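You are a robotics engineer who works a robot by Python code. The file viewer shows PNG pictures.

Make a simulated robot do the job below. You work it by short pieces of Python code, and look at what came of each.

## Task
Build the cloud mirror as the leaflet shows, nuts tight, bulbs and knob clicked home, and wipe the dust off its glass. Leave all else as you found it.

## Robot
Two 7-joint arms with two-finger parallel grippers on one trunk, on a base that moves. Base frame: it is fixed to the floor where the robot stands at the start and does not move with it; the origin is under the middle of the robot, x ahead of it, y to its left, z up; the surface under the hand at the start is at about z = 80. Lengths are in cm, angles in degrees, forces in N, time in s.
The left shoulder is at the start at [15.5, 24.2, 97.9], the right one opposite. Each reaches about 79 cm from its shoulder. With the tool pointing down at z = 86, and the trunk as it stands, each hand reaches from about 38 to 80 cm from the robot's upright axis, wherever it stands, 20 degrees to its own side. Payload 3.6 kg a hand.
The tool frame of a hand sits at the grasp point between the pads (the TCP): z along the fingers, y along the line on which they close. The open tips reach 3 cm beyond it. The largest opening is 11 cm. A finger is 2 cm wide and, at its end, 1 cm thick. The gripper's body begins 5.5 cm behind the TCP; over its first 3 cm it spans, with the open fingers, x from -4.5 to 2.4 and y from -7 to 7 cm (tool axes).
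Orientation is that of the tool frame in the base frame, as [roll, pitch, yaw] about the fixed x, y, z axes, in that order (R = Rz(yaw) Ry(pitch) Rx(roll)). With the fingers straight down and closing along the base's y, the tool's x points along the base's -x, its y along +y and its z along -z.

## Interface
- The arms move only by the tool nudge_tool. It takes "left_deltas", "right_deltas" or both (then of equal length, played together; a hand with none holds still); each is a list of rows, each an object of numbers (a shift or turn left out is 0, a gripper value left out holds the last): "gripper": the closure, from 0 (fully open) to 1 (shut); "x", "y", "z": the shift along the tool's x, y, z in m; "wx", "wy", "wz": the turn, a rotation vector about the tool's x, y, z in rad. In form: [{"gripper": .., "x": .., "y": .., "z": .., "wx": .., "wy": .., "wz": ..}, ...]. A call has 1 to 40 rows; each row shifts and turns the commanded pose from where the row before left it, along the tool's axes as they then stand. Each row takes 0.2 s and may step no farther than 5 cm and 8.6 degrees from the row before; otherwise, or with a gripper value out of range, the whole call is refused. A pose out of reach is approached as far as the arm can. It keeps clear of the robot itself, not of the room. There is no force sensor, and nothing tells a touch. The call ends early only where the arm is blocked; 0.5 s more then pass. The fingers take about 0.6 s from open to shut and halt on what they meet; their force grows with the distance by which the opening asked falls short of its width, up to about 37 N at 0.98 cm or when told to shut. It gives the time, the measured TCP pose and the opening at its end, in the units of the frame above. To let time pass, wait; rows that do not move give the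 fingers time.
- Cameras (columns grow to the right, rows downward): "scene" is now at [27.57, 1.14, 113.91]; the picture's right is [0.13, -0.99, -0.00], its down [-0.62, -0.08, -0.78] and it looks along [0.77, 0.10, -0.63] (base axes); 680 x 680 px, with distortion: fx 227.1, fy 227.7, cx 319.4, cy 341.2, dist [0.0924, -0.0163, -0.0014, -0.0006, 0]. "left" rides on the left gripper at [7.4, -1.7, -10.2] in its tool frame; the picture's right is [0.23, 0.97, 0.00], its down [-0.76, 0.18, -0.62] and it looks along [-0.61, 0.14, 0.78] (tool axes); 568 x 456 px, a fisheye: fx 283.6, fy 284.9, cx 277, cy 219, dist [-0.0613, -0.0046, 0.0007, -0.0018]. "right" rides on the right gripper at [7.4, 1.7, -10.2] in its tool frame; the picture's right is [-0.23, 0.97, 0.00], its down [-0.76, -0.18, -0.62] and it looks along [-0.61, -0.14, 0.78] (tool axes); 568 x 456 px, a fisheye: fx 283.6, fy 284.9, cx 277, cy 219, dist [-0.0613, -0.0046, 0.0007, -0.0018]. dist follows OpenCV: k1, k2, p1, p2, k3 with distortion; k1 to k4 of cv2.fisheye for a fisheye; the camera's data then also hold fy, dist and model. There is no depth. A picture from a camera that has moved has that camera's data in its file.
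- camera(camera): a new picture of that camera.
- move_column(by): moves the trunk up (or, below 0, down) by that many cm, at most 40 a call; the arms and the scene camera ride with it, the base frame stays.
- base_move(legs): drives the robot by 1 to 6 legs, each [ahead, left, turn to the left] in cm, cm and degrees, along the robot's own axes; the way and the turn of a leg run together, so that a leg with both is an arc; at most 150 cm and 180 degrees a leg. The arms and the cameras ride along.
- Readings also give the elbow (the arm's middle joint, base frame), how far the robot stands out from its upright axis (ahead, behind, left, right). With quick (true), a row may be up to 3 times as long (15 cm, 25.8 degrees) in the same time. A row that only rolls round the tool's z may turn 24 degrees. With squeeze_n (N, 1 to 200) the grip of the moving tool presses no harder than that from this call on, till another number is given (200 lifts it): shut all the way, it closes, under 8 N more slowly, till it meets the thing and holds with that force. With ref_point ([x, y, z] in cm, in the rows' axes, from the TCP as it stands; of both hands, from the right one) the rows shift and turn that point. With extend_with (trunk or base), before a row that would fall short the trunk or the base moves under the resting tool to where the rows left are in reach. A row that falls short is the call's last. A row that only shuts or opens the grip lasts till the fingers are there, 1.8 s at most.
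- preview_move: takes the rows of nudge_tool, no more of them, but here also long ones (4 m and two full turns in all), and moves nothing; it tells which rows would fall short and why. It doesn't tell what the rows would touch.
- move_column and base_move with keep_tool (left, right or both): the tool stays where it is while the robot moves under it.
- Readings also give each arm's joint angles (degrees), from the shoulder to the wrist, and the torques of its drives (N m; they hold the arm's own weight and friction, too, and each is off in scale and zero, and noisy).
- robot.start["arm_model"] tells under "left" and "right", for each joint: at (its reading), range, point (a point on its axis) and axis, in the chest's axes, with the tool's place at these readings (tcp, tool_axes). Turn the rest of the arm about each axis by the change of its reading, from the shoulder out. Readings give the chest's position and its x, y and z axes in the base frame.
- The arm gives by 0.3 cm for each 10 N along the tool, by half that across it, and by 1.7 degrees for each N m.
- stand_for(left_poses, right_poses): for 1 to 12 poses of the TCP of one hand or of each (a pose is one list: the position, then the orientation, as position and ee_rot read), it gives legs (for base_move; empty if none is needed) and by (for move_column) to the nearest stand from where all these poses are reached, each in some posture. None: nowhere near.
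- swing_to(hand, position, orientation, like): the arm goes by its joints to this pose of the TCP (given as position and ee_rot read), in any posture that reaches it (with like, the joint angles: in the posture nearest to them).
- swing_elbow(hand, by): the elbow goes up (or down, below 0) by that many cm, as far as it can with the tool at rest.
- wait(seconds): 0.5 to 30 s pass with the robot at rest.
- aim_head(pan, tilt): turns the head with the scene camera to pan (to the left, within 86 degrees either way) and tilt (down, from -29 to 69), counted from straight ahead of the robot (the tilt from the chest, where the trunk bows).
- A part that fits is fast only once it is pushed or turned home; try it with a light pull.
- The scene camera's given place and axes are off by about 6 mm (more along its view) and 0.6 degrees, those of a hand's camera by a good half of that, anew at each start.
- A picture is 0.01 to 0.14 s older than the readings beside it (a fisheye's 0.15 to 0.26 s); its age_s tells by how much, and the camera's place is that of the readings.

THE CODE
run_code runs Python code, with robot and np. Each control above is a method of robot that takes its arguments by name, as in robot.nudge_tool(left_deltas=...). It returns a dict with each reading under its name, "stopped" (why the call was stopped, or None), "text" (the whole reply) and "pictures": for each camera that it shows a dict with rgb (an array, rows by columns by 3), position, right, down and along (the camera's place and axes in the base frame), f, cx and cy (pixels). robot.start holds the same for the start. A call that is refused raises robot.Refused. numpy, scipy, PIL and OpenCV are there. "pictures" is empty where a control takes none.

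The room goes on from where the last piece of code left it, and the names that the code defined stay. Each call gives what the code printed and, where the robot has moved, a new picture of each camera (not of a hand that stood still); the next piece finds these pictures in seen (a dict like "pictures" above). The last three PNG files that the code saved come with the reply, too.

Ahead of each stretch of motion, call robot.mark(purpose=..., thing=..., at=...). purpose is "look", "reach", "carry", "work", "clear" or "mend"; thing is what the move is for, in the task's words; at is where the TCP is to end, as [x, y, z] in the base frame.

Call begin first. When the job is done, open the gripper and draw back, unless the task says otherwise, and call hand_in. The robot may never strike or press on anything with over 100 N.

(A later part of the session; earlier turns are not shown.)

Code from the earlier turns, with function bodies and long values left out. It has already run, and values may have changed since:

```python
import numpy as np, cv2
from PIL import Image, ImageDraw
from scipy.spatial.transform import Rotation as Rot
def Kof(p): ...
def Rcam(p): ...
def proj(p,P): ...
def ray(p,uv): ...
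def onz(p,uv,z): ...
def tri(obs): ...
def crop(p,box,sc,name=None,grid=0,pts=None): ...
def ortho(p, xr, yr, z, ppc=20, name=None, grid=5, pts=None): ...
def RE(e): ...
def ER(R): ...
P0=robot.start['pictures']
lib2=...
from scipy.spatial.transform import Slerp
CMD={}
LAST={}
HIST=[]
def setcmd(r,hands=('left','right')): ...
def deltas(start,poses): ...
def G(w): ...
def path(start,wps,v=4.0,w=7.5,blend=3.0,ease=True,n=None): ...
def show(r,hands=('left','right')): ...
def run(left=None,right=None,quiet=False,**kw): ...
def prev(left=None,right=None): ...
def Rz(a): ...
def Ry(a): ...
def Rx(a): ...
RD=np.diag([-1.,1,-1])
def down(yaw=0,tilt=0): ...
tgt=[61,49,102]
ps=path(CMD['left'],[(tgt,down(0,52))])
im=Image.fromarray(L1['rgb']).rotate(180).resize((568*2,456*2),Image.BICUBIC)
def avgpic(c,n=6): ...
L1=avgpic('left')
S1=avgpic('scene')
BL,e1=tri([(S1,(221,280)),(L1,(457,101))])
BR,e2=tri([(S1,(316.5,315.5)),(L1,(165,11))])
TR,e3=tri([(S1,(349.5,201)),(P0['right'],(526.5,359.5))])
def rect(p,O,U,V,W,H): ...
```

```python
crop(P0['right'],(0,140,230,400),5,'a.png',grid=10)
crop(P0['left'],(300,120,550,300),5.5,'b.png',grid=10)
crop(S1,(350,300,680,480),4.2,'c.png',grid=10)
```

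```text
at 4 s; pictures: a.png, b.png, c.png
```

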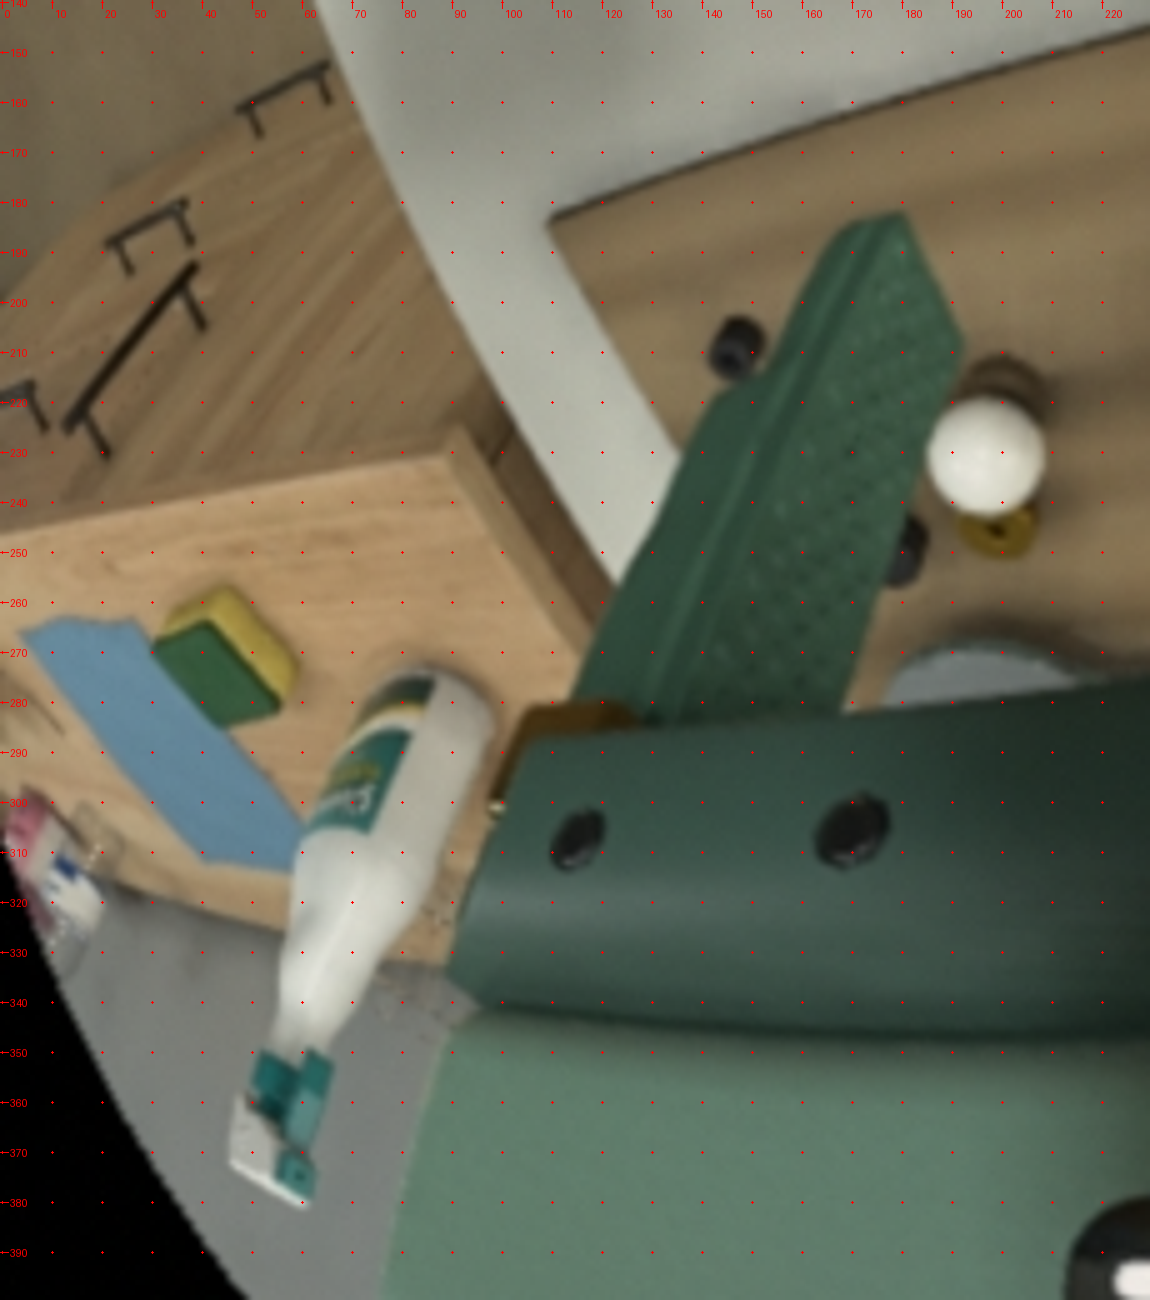

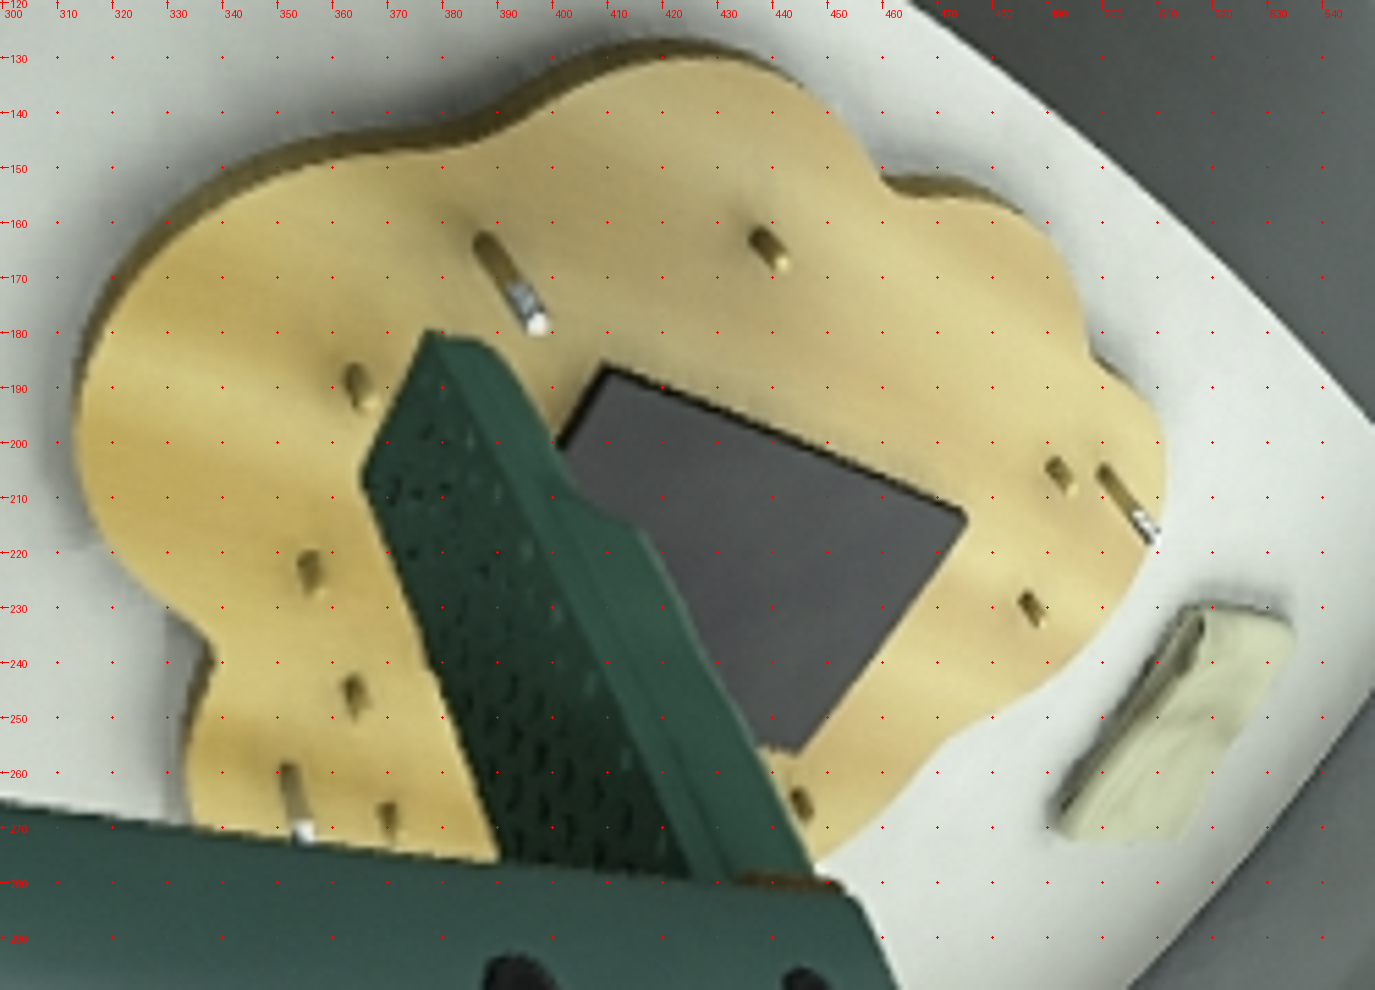

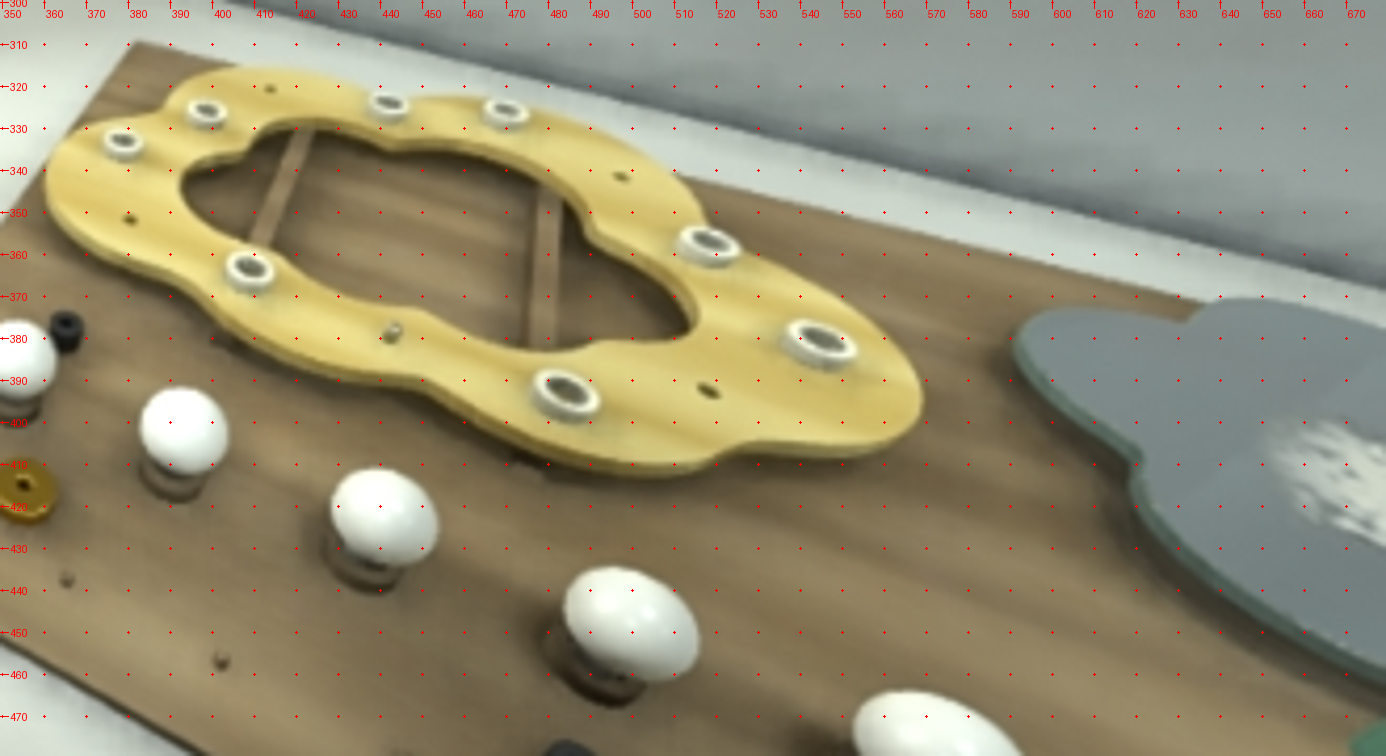

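```python
L0,R0,S0=P0['left'],P0['right'],P0['scene']
np.set_printoptions(precision=2,suppress=True,linewidth=160)
M={'studNR_top':[(S1,(242,363)),(L0,(397.3,178.5))],
'studNR_bot':[(S1,(244.8,373.8)),(L0,(387.3,163.5))],
'studNL_top':[(S1,(164.3,327.5)),(L0,(509.3,217.5))],
'studNL_bot':[(S1,(169.3,337.8)),(L0,(500,205))],
'studFR_top':[(S1,(283.5,323.3)),(L0,(354.8,270.8))],
'studFR_bot':[(S1,(284.5,333.8)),(L0,(351.8,259.5))],
'padNR':[(S1,(236.5,360)),(L0,(410,187.3))],
'padNL':[(S1,(195.3,337.3)),(L0,(475.5,213.5))],
'padFL':[(S1,(227,320.7)),(L0,(444.5,256.7))],
'pegN_bot':[(S1,(212.3,369.3)),(L0,(437.8,163))],
'pegN_top':[(S1,(211,364.3)),(L0,(441.8,168))],
'trayNL':[(S0,(221.5,440.5)),(L0,(261,100)),(S1,(301,423.5))],
'nutL':[(S0,(245,409.3)),(L0,(228.3,143.7))],
'nutM':[(S0,(425.5,445.5)),(L0,(35.3,110.7)),(R0,(313,152))],
'spM':[(S0,(391,425.3)),(L0,(55,127)),(R0,(349.5,162.5))],
'spL':[(S0,(283.3,369.8)),(L0,(187.3,210.5))],
'bulb0':[(S0,(271.5,382)),(L0,(190.8,186.3))],
'bulb2':[(S0,(351.5,390.5)),(L0,(85,169.5))],
'bulb6':[(S0,(543.3,413.3)),(R0,(196.8,230.5))],
'holeNR':[(S1,(516,392.5)),(L0,(57,233.5))],
'sockNR':[(S1,(484,392.7)),(L0,(69.5,222.5))],
'glassnotch':[(S1,(621,407.5)),(L0,(24.5,234))],
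'glassnotch2':[(S1,(632,376)),(L0,(29.5,267.5))],
}
for k,v in M.items():
    X,e=tri(v); print(k,X,e)
for z in (60,65,70,75,80): print('cab',z,onz(R0,[(89,231),(85,280),(0,245)],z))
print('table R edge',onz(R0,[(59,129),(124,256)],80), onz(S0,[(536,320),(680,460)],80))
print('table front', onz(S0,[(0,465),(680,638)],80), onz(S1,[(65,309)],80))
```

```text
studNR_top [45.98 32.59 84.84] [array([-0.4,  0.1]), array([-0.6,  0.4])]
studNR_bot [45.55 32.   82.7 ] [array([-0.2,  0.1]), array([-0.3,  0.2])]
studNL_top [45.   52.4  86.47] [array([-0.1, -0.1]), array([-0.2, -0.1])]
studNL_bot [44.83 52.07 84.  ] [array([0.2, 0.1]), array([0.2, 0.1])]
studFR_top [59.13 33.06 85.73] [array([-0.8,  0.9]), array([-1. ,  1.9])]
studFR_bot [61.18 34.62 81.23] [array([ 0.1, -0.1]), array([ 0.1, -0.2])]
padNR [47.36 35.94 82.96] [array([-0.2,  0. ]), array([-0.3,  0.2])]
padNL [47.13 46.86 84.66] [array([-0.2, -0.1]), array([-0.3, -0. ])]
padFL [56.49 48.56 83.03] [array([-0.4,  0. ]), array([-0.5,  0.2])]
pegN_bot [43.49 38.28 82.6 ] [array([-0.2, -0. ]), array([-0.3,  0.1])]
pegN_top [43.34 37.76 84.29] [array([-0.2, -0. ]), array([-0.3,  0.1])]
trayNL [43.19 17.81 80.72] [array([-1. ,  1.6]), array([-1.5,  1.9]), array([-0.2, -0.1])]
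nutL [47.65 15.64 82.44] [array([-0.4,  0.6]), array([-0.5,  0.9])]
nutM [ 45.68 -11.75  82.11] [array([2. , 0.2]), array([0.7, 0.1]), array([ 1.3, -0.3])]
spM [48.05 -7.51 82.03] [array([2.1, 0.7]), array([0.9, 0.1]), array([1.7, 0.3])]
spL [57.11 11.88 82.14] [array([-0.1,  0.4]), array([-0.2,  0.6])]
bulb0 [52.38 12.55 83.95] [array([-0.1,  0.4]), array([-0.3,  0.7])]
bulb2 [52.27 -1.08 84.07] [array([ 0. , -0.2]), array([ 0.1, -0.3])]
bulb6 [ 53.75 -30.02  82.1 ] [array([-0.2, -0.5]), array([-0.2, -0.5])]
holeNR [ 64.76 -10.33  83.8 ] [array([ 0.7, -1.7]), array([ 0.4, -1.8])]
sockNR [61.14 -5.85 84.41] [array([ 0.3, -0.6]), array([ 0.2, -0.7])]
glassnotch [ 69.54 -23.08  83.03] [array([-0.1,  0.2]), array([-0. ,  0.2])]
glassnotch2 [ 79.54 -26.73  83.36] [array([ 1. , -2.4]), array([ 0.2, -1.9])]
cab 60 [[  63.13  -78.41   60.  ]
 [  83.7  -100.43   60.  ]
 [  56.28 -159.84   60.  ]]
cab 65 [[  60.07  -72.12   65.  ]
 [  78.67  -92.03   65.  ]
 [  53.88 -145.75   65.  ]]
cab 70 [[  57.01  -65.83   70.  ]
 [  73.63  -83.63   70.  ]
 [  51.47 -131.65   70.  ]]
cab 75 [[  53.95  -59.54   75.  ]
 [  68.6   -75.23   75.  ]
 [  49.07 -117.55   75.  ]]
cab 80 [[  50.88  -53.25   80.  ]
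 [  63.56  -66.83   80.  ]
 [  46.66 -103.45   80.  ]]
table R edge [[ 31.41 -47.18  80.  ]
 [ 58.13 -48.67  80.  ]] [[ 84.51 -46.5   80.  ]
 [ 50.13 -44.85  80.  ]]
table front [[ 38.01  45.19  80.  ]
 [ 32.54 -29.78  80.  ]] [[41.86 93.15 80.  ]]
at 4 s; pictures: none, as the robot has not moved
```

```python
crop(S0,(520,290,680,480),6,'a.png',grid=10)
print('table back',onz(S0,[(228,282),(300,288),(440,302),(500,308)],80))
for z in (70,72,74,76,78,80,82): print(z,onz(R0,[(20,316),(58,326),(88,333)],z)[:,:2].ravel(), onz(R0,[(89,231),(115,272)],z)[:,:2].ravel())
ortho(S0,(50,90),(-45,25),83,20,'b.png')
ortho(S1,(36,76),(20,85),81,20,'c.png')
```

```text
table back [[ 97.38  41.4   80.  ]
 [ 96.54  16.35  80.  ]
 [ 91.94 -26.4   80.  ]
 [ 89.9  -40.95  80.  ]]
70 [ 104.14 -202.41  105.97 -144.98  108.22 -118.65] [ 57.01 -65.83  71.57 -67.25]
72 [ 100.68 -193.41  102.42 -138.71  104.56 -113.63] [ 55.78 -63.32  69.65 -64.67]
74 [  97.21 -184.41   98.87 -132.44  100.91 -108.61] [ 54.56 -60.8   67.74 -62.08]
76 [  93.75 -175.42   95.32 -126.17   97.25 -103.59] [ 53.33 -58.29  65.82 -59.5 ]
78 [  90.29 -166.42   91.77 -119.89   93.6   -98.56] [ 52.11 -55.77  63.91 -56.92]
80 [  86.83 -157.42   88.23 -113.62   89.94  -93.54] [ 50.88 -53.25  61.99 -54.34]
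82 [  83.37 -148.42   84.68 -107.35   86.29  -88.52] [ 49.66 -50.74  60.07 -51.75]
at 4 s; pictures: a.png, b.png, c.png
```

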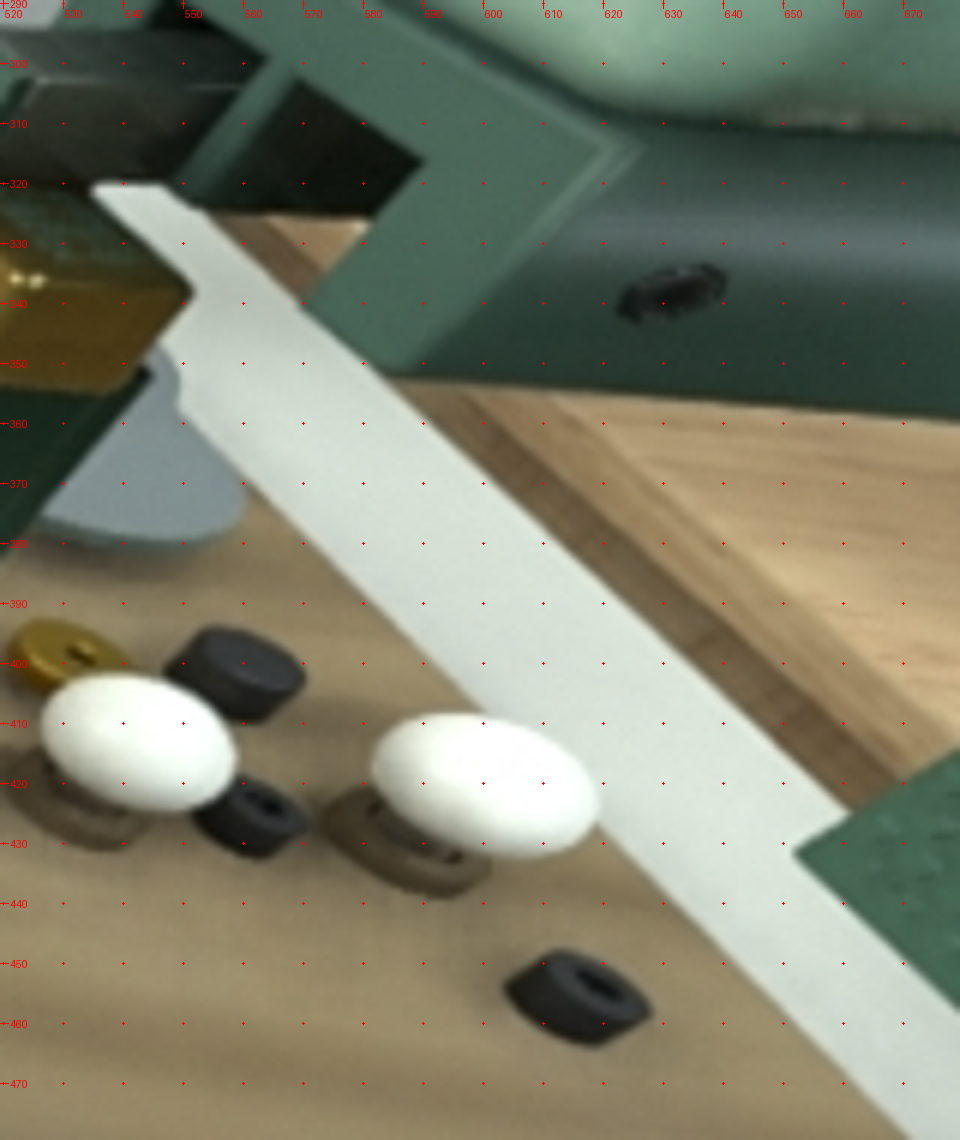

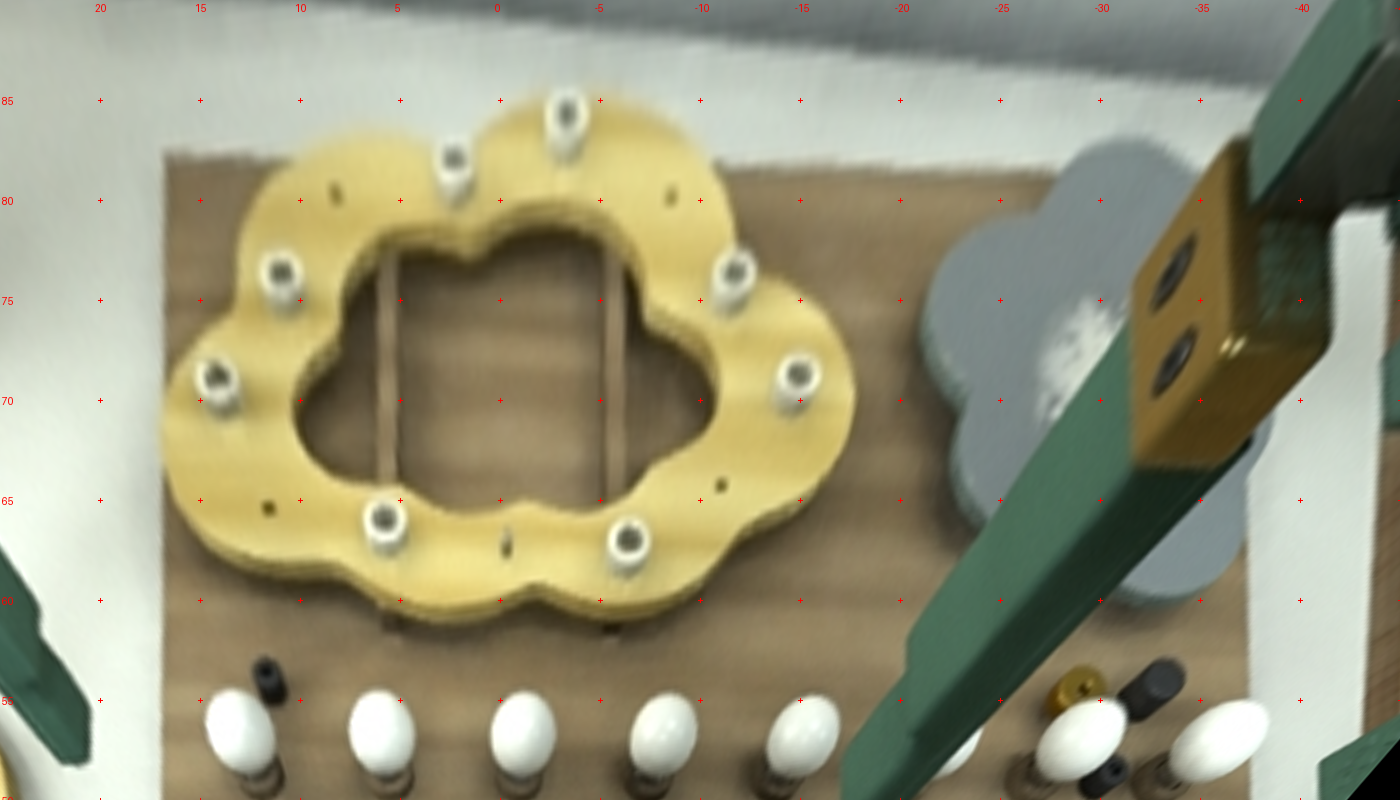

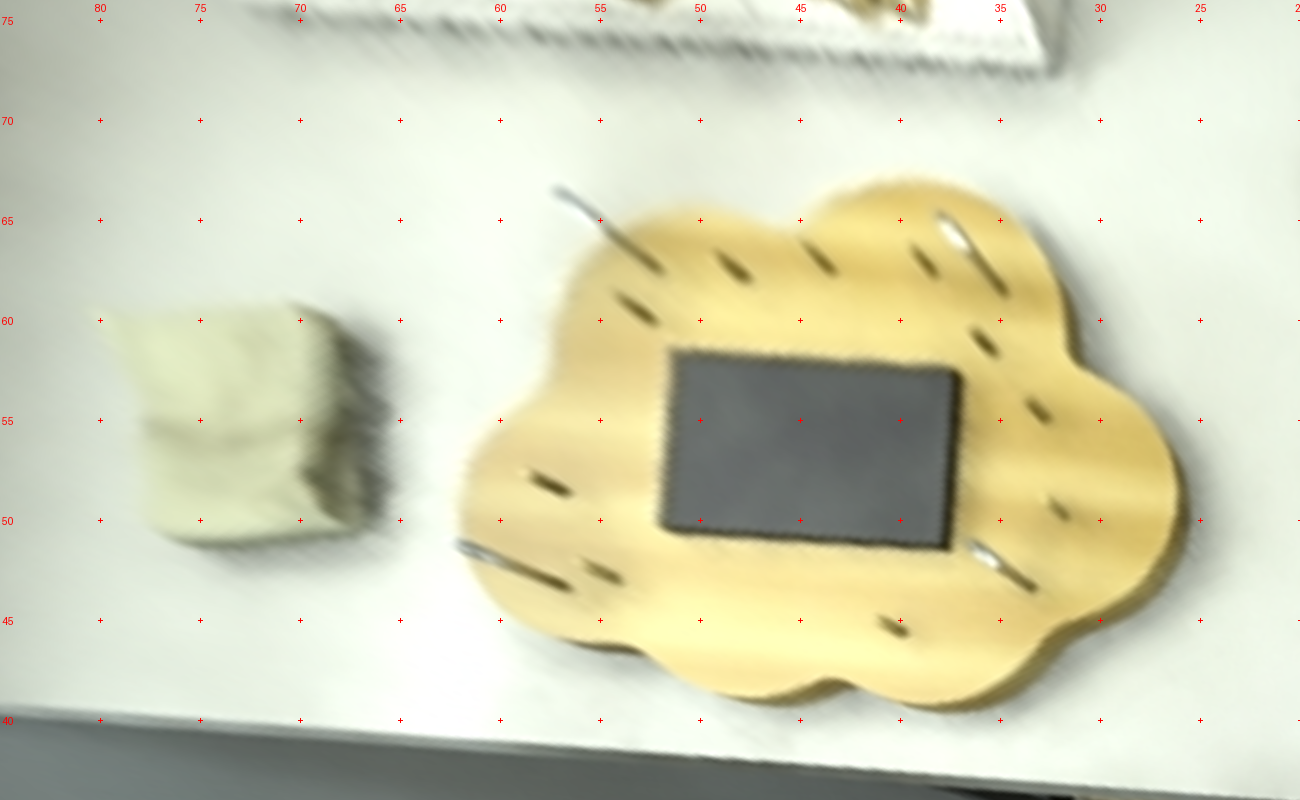

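```python
print('left wall floor',onz(S1,[(22,560),(100,500),(195,432)],0))
print('sill',tri([(S1,(168,233)),(L1,(458,213))]))
def side(phi,tilt):
    # fingers point along heading phi, tilt below level; tool y up; camera on the left
    z=np.array([np.cos(np.radians(phi))*np.cos(np.radians(tilt)),np.sin(np.radians(phi))*np.cos(np.radians(tilt)),-np.sin(np.radians(tilt))])
    x=np.array([-np.sin(np.radians(phi)),np.cos(np.radians(phi)),0]); return np.array([x,np.cross(z,x),z]).T
def pose6(p,R): return [float(v) for v in list(p)+list(ER(R))]
print(robot.stand_for(right_poses=[pose6([66,-39,88],side(60,20)),pose6([63,-44,90],side(60,20))])['text'])
for phi in (-30,-15):
  print(robot.stand_for(right_poses=[pose6([45,49,88],side(phi,20)),pose6([47,48,85],side(phi,55)),pose6([45,49,97],side(phi,20))])['text'])
```

```text
left wall floor [[ -5.55 105.26   0.  ]
 [ 15.55 102.79   0.  ]
 [ 52.64  95.67   0.  ]]
sill (array([ 53.28,  52.38, 101.98]), [array([2.9, 4.2]), array([ 3.6, 30.7])])
legs: [[7.5, 0.0, 0.0]]
by: 0.0
legs: [[-7.5, 45.0, 0.0]]
by: 0.0
legs: [[-7.5, 30.0, 0.0], [0.0, 0.0, 15.0]]
by: 0.0
at 4 s; pictures: scene
```

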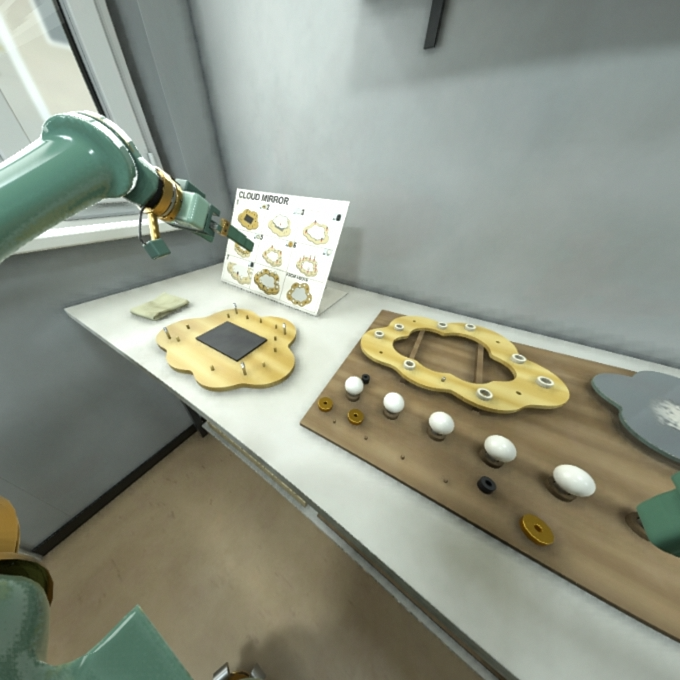

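```python
tl=[52,44.5,101]; tr=[52,-42,97]
pl=path(CMD['left'],[(tl,down(0,0))],n=9); pr=path(CMD['right'],[(tr,down(0,32))],n=9)
print(prev(left=pl,right=pr))
robot.mark(purpose='reach',thing='glass',at=tr)
r=run(left=pl,right=pr)
L2=avgpic('left'); R1=avgpic('right'); S2=avgpic('scene')
r2=robot.aim_head(pan=-22,tilt=38)
S3=avgpic('scene')
crop(L2,(120,10,460,280),4,'a.png',grid=20)
crop(R1,(0,40,568,330),2.4,'b.png',grid=20)
```

```text
right hand would fall short: row 7, 8, 9 (row 7: joint 1, 7 at its end (1 is at the shoulder); short by 1.1 cm and 1.0 degrees; another posture of the arm reaches the last pose; with extend_with the robot looks for a place from which the rows are in reach)
t 6.5 stopped None
left [53.3, 45.13, 101.13] [-179.9, 8.6, 179.9] w 11.0 q [153.5, 69.8, -101.8, 90.6, 155.4, -139.6, 75.2] cmd-meas [-1.3  -0.63 -0.13] [0.1 8.6 0.1]
right [49.45, -36.65, 97.98] [179.8, 26.1, 179.6] w 11.01 q [168.8, 79.8, -114.9, 124.3, -119.0, 111.5, -172.5] cmd-meas [ 2.55 -5.35 -0.98] [-0.2 -5.9  0.3]
at 8 s; pictures: scene, right, left, a.png, b.png
```

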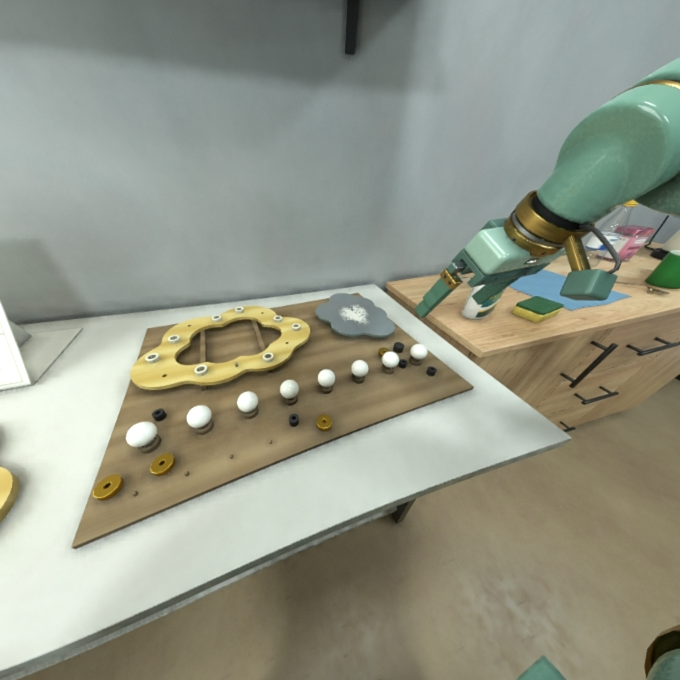

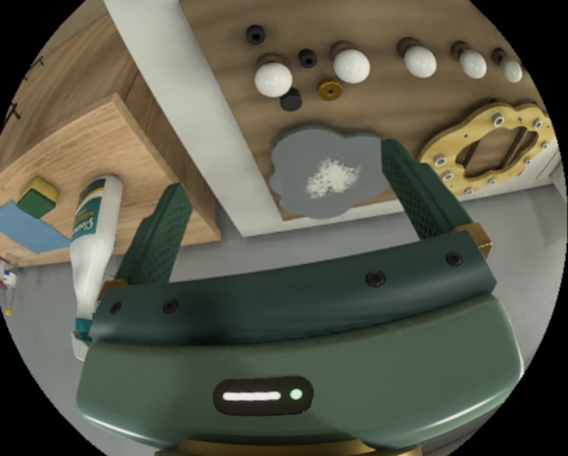

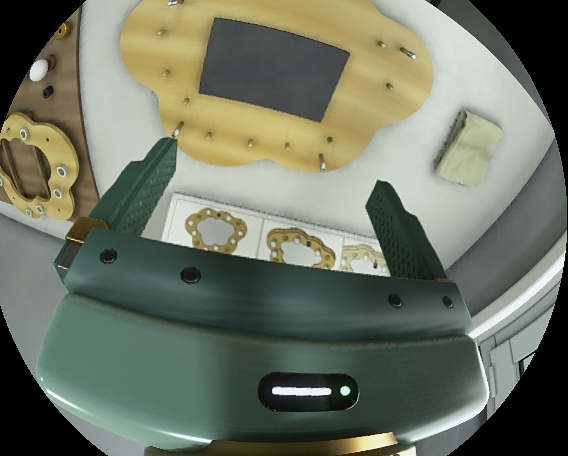

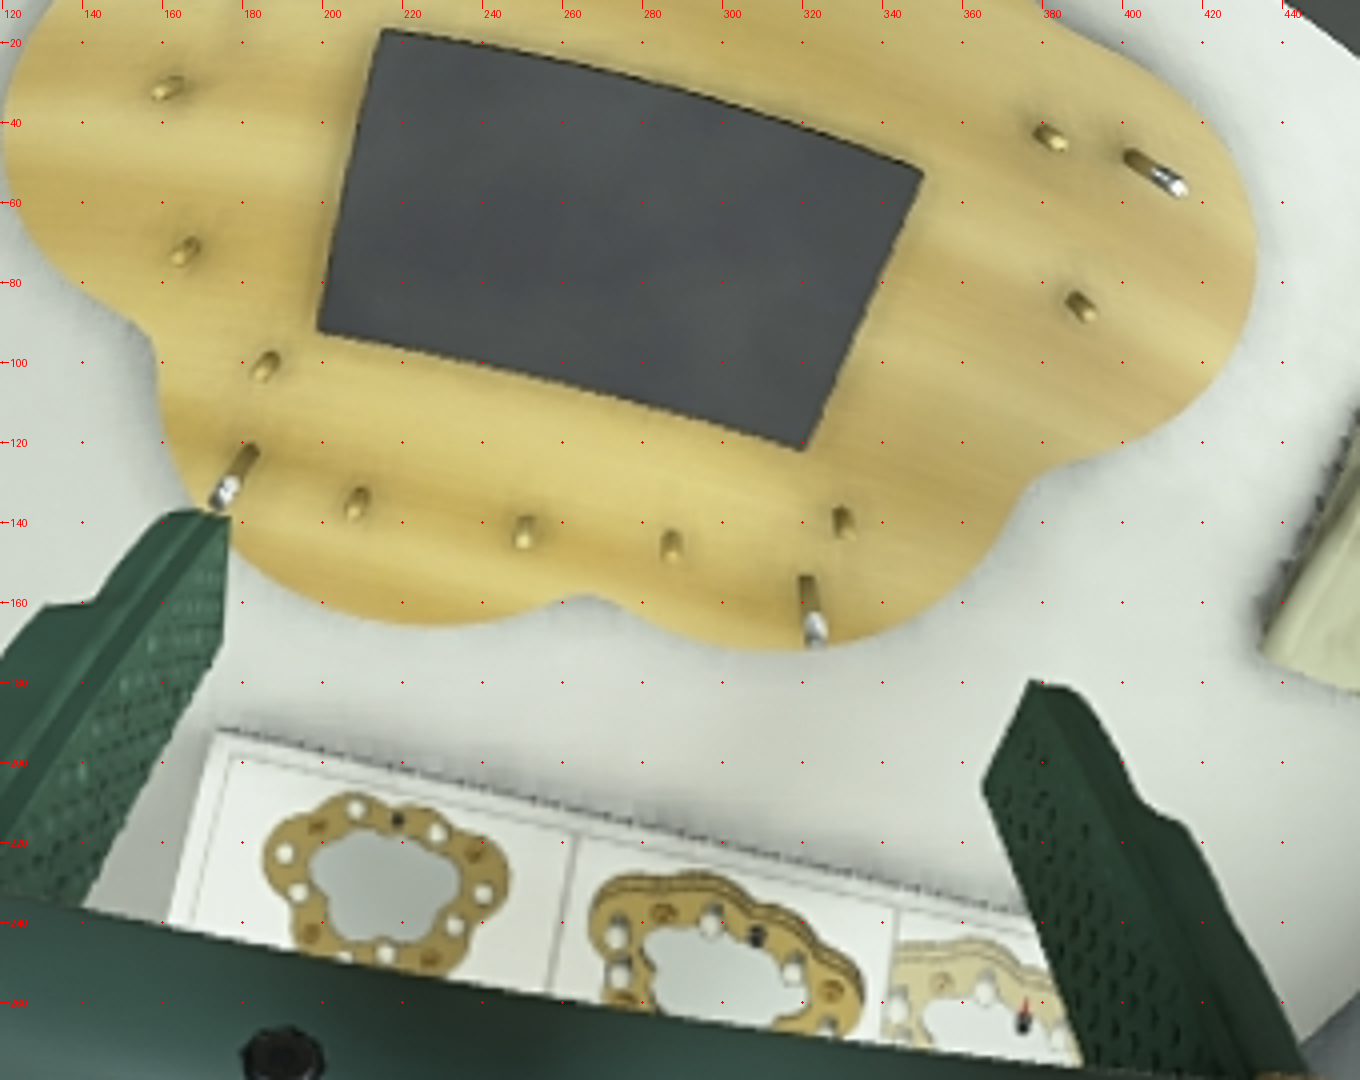

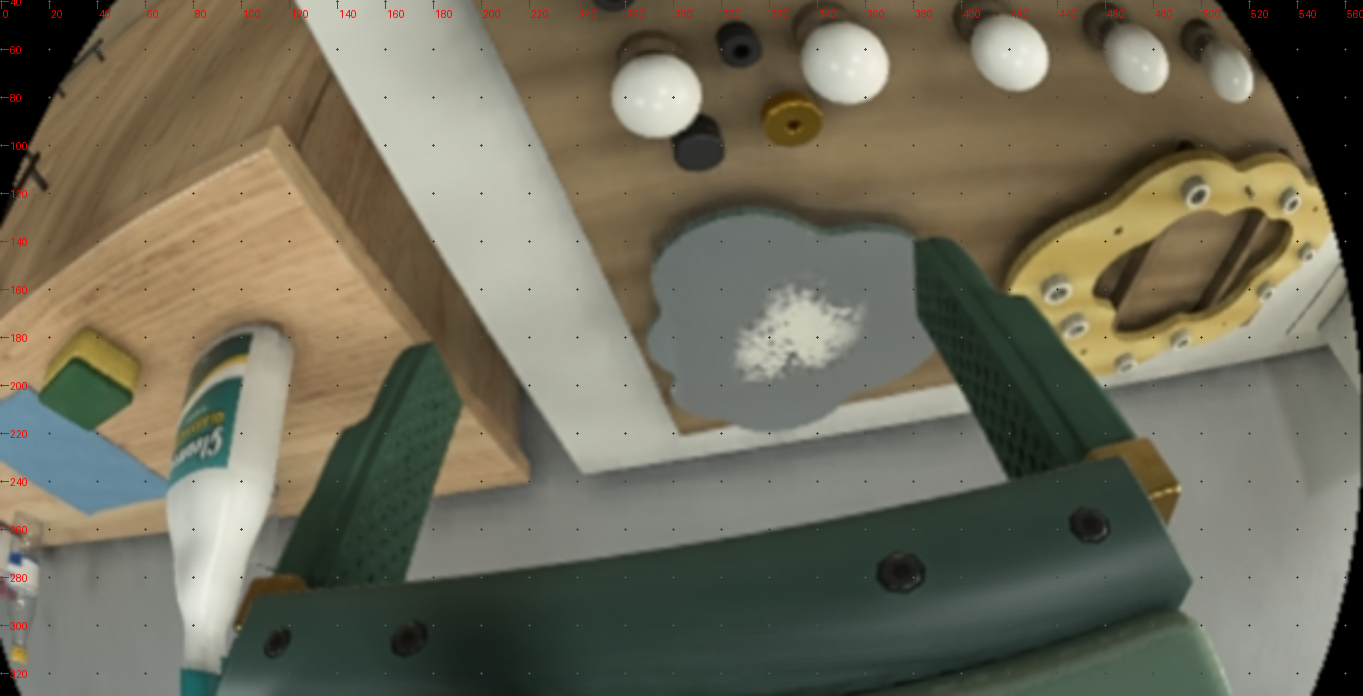

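```python
lib3 = r'''
AM=robot.start['arm_model']
def rotm(a,t):
    K=np.array([[0,-a[2],a[1]],[a[2],0,-a[0]],[-a[1],a[0],0]]); return np.eye(3)+np.sin(t)*K+(1-np.cos(t))*K@K
_AX={h:[np.array(a)/np.linalg.norm(a) for a in AM[h]['axis']] for h in AM}
_PT={h:np.array(AM[h]['point']) for h in AM}
def _orth(M):
    u,s,vt=np.linalg.svd(np.array(M,float)); return u@vt
_TA={h:_orth(np.array(AM[h]['tool_axes']).T) for h in AM}
LIM={h:np.array(AM[h]['range']) for h in AM}
def chest(r): return np.array(r['chest position'],float),_orth(np.array(r['chest axes']).T)
CH0=chest(robot.start)
def chest_at(x,y,hd=0,ch=None):
    c,R=ch or CH0; return Rz(hd)@c+np.array([x,y,0]),Rz(hd)@R
def fk(h,q,ch,jac=False):
    t,R=ch[0].copy(),ch[1].copy(); pts=[];axs=[]
    for i in range(7):
        a=_AX[h][i]; p=_PT[h][i]; pts.append(R@p+t); axs.append(R@a)
        Q=rotm(a,np.radians(q[i]-AM[h]['at'][i])); t=t+R@(p-Q@p); R=R@Q
    P=R@np.array(AM[h]['tcp'])+t; T=R@_TA[h]
    if jac:
        J=np.array([np.r_[np.cross(a,P-p),a*20] for a,p in zip(axs,pts)]).T
        return P,T,np.array(pts),J
    return P,T,np.array(pts)
def ik(h,P,T,ch,q0,it=60,center=0.0,margin=1):
    q=np.array(q0,float); lo,hi=LIM[h][:,0]+margin,LIM[h][:,1]-margin
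    for k in range(it):
        p,t,pts,J=fk(h,q,ch,True); e=np.r_[np.array(P)-p,Rot.from_matrix(T@t.T).as_rotvec()*20]
        if np.linalg.norm(e)<0.02 and (center==0 or k>it-3): break
        free=np.ones(7,bool)
        for _ in range(3):
            Jf=J*free; Ji=Jf.T@np.linalg.inv(Jf@Jf.T+0.5*np.eye(6)); dq=Ji@e
            if center and k<it-8:
                u=(q-(lo+hi)/2)/((hi-lo)/2); dq=dq+(np.eye(7)-Ji@Jf)@(-center*u**5*free)
            dq=np.degrees(dq); m=np.abs(dq).max()
            if m>15: dq*=15/m
            bad=((q+dq<lo)|(q+dq>hi))&free
            if not bad.any(): break
            free&=~bad
        q=np.clip(q+dq,lo,hi)
    p,t,pts=fk(h,q,ch); e=np.r_[np.array(P)-p,Rot.from_matrix(T@t.T).as_rotvec()*20]
    return q,np.linalg.norm(e),pts
def iks(h,P,T,ch,n=40,seed=0):
    rg=np.random.default_rng(seed); out=[]
    for i in range(n):
        q0=rg.uniform(LIM[h][:,0],LIM[h][:,1]); q0[:4]=[rg.uniform(30,160),rg.uniform(0,100),rg.uniform(-120,30),90]
        q,e,pts=ik(h,P,T,ch,q0)
        if e<0.1: out.append((q,pts))
    out.sort(key=lambda a:(a[0][5]>0,a[1][3][2])); return out
def side(phi,tilt):
    z=np.array([np.cos(np.radians(phi))*np.cos(np.radians(tilt)),np.sin(np.radians(phi))*np.cos(np.radians(tilt)),-np.sin(np.radians(tilt))])
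    x=np.array([-np.sin(np.radians(phi)),np.cos(np.radians(phi)),0]); return np.array([x,np.cross(z,x),z]).T
def pose6(p,R): return [float(v) for v in list(p)+list(ER(R))]
_run0=run
def run(left=None,right=None,force=False,quiet=False,**kw):
    if not force and not kw.get('ref_point'):
        t=prev(left,right)
        if 'every row is in reach' not in t: raise RuntimeError('not run: '+t)
    r=_run0(left,right,quiet=quiet,**kw)
    for h,ps in (('left',left),('right',right)):
        if ps and np.linalg.norm(CMD[h][0]-np.array(r[h+'_position']))>1.0: print('!! off target',h,r['text'][:400])
    return r
'''
open('lib3.py','w').write(lib3); exec(lib3)
print(r['text'])
setcmd(r2)
ch=chest(r2)
for h in ('left','right'):
    p,T,pts=fk(h,r2[h+'_joint angles'],ch); print(h,p,ER(T),r2[h+'_position'],r2[h+'_ee_rot'],pts[3],r2[h+'_elbow'])
print('pick')
for q,pts in iks('right',[66,-39,88],side(60,20),ch): print(q.round(0),pts[3].round(0),pts[5].round(0))
print('place')
for q,pts in iks('right',[45,49,88],side(-30,20),chest_at(-7.5,45)): print(q.round(0),pts[3].round(0),pts[5].round(0))
```

```text
clock: 6.5
left_position: [53.3, 45.13, 101.13]
left_ee_rot: [-179.9, 8.6, 179.9]
left_grip_width: 11.0
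left_joint angles: [153.5, 69.8, -101.8, 90.6, 155.4, -139.6, 75.2]
left_joint torques: [7.05, -7.87, 4.56, -0.6, -0.05, 0.03, -0.05]
left_elbow: [26.17, 52.4, 106.64]
right_position: [49.45, -36.65, 97.98]
right_ee_rot: [179.8, 26.1, 179.6]
right_grip_width: 11.01
right_joint angles: [168.8, 79.8, -114.9, 124.3, -119.0, 111.5, -172.5]
right_joint torques: [5.99, -8.16, 6.87, -1.86, -0.19, -0.42, -0.01]
right_elbow: [21.11, -54.23, 104.09]
right hand out of reach, approached as far as the arm can: row 7 (row 7: joint 1, 7 at its end (1 is at the shoulder); short by 1.1 cm and 1.0 degrees)
left joints allow a turn about the tool's z of: [260.0, -100.0]
right joints allow a turn about the tool's z of: [340.0, 0.0]
trunk travel left (down, up): [-10.0, 66.3]
robot x, y, heading: [0.3, 0.15, -0.2]
stands out: [56.9, 28.0, 58.8, 61.3]
chest position: [13.75, 0.08, 98.69]
chest axes: [[0.9259, 0.0, -0.3779], [0.0, 1.0, 0.0], [0.3779, 0.0, 0.9259]]
head pan, tilt: [30.1, 38.0]
left [ 53.37  45.27 101.19] [-179.86    8.59  179.94] [53.33, 45.18, 101.1] [-179.9, 8.6, 179.9] [ 26.04  52.57 106.36] [26.0, 52.48, 106.46]
right [ 49.49 -36.62  98.04] [179.76  26.02 179.59] [49.47, -36.63, 97.96] [179.8, 26.1, 179.6] [ 21.06 -54.33 104.08] [21.11, -54.23, 104.09]
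pick
[  65.   32.   18.   74.  128. -125.   76.] [ 35. -42.  81.] [ 57. -54.  95.]
[  72.   20.   35.   74.  128. -154.   93.] [ 39. -36.  81.] [ 57. -54.  95.]
[  62.   45.    2.   74.  135. -105.   65.] [ 32. -46.  83.] [ 57. -54.  95.]
[ 65.  58. -20.  74. 146. -87.  52.] [ 29. -50.  87.] [ 57. -54.  95.]
[ 67.  60. -25.  74. 149. -84.  49.] [ 29. -51.  88.] [ 57. -54.  95.]
[ 68.  61. -26.  74. 150. -83.  49.] [ 29. -51.  88.] [ 57. -54.  95.]
[ 74.  65. -40.  74. 156. -78.  43.] [ 29. -52.  91.] [ 57. -54.  95.]
[ 76.  66. -44.  74. 158. -77.  41.] [ 28. -52.  91.] [ 57. -54.  95.]
[ 80.  68. -50.  74. 161. -75.  39.] [ 28. -52.  92.] [ 57. -54.  95.]
[ 80.  68. -51.  74. 161. -75.  39.] [ 28. -52.  92.] [ 57. -54.  95.]
[ 136.   67. -132.   74. -161.  -66.   12.] [ 29. -52. 102.] [ 57. -54.  95.]
[ 136.   67. -132.   74. -161.  -66.   11.] [ 29. -52. 102.] [ 57. -54.  95.]
[ 138.   66. -136.   74. -158.  -66.   10.] [ 29. -52. 102.] [ 57. -54.  95.]
[ 139.   66. -136.   74. -158.  -66.   10.] [ 29. -52. 102.] [ 57. -54.  95.]
[ 140.   66. -139.   74. -156.  -66.    8.] [ 29. -52. 103.] [ 57. -54.  95.]
[ 144.   64. -146.   74. -151.  -66.    6.] [ 30. -51. 104.] [ 57. -54.  95.]
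[ 131.    8.  125.   74.  -13. -144.   15.] [ 45. -31. 106.] [ 57. -54.  95.]
[  65.   31.   20.   74. -144.  128.  167.] [ 36. -41.  81.] [ 57. -54.  95.]
[104.  71. -86.  74. -42.  69. 169.] [ 28. -53.  96.] [ 57. -54.  95.]
[106.  71. -88.  74. -40.  68. 169.] [ 28. -53.  97.] [ 57. -54.  95.]
[ 118.   71. -105.   74.  -32.   67.  165.] [ 28. -53.  99.] [ 57. -54.  95.]
[ 129.   69. -121.   74.  -24.   66.  160.] [ 29. -52. 100.] [ 57. -54.  95.]
[125.   5. 115.  74.  48. 163.  69.] [ 46. -29. 104.] [ 57. -54.  95.]
[126.   5. 117.  74.  50. 159.  72.] [ 46. -30. 104.] [ 57. -54.  95.]
[-29. 125.  13.  74.  11.  71. 136.] [ 32. -49. 108.] [ 57. -54.  95.]
[-29. 126.  13.  74.  12.  71. 136.] [ 32. -49. 108.] [ 57. -54.  95.]
place
[ 136.  -18. -112.  100.  131. -153.  -65.] [ 35.  33. 109.] [30. 58. 95.]
[ 136.  -18. -112.  100.  131. -153.  -65.] [ 35.  33. 109.] [30. 58. 95.]
[ 137.  -18. -112.  100.  130. -152.  -65.] [ 35.  33. 109.] [30. 58. 95.]
[ 139.  -20. -114.  100.  128. -145.  -70.] [ 34.  34. 110.] [30. 58. 95.]
[ 143.  -21. -116.  100. -159.  138.    1.] [ 33.  34. 111.] [30. 58. 95.]
[ 143.  -21. -116.  100. -158.  137.    2.] [ 33.  35. 111.] [30. 58. 95.]
[ 143.  -21. -116.  100. -158.  137.    2.] [ 33.  35. 111.] [30. 58. 95.]
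[ 144.  -22. -117.  100. -157.  136.    3.] [ 33.  35. 112.] [30. 58. 95.]
[ 144.  -22. -117.  100. -156.  135.    3.] [ 32.  35. 112.] [30. 58. 95.]
at 8 s; pictures: none, as the robot has not moved
```

```python
crop(S3,(300,280,480,400),7.5,'a.png',grid=10)
crop(R1,(235,15,440,230),5.5,'b.png',grid=10)
crop(R1,(405,30,568,210),6.5,'c.png',grid=10)
```

```text
at 8 s; pictures: a.png, b.png, c.png
```

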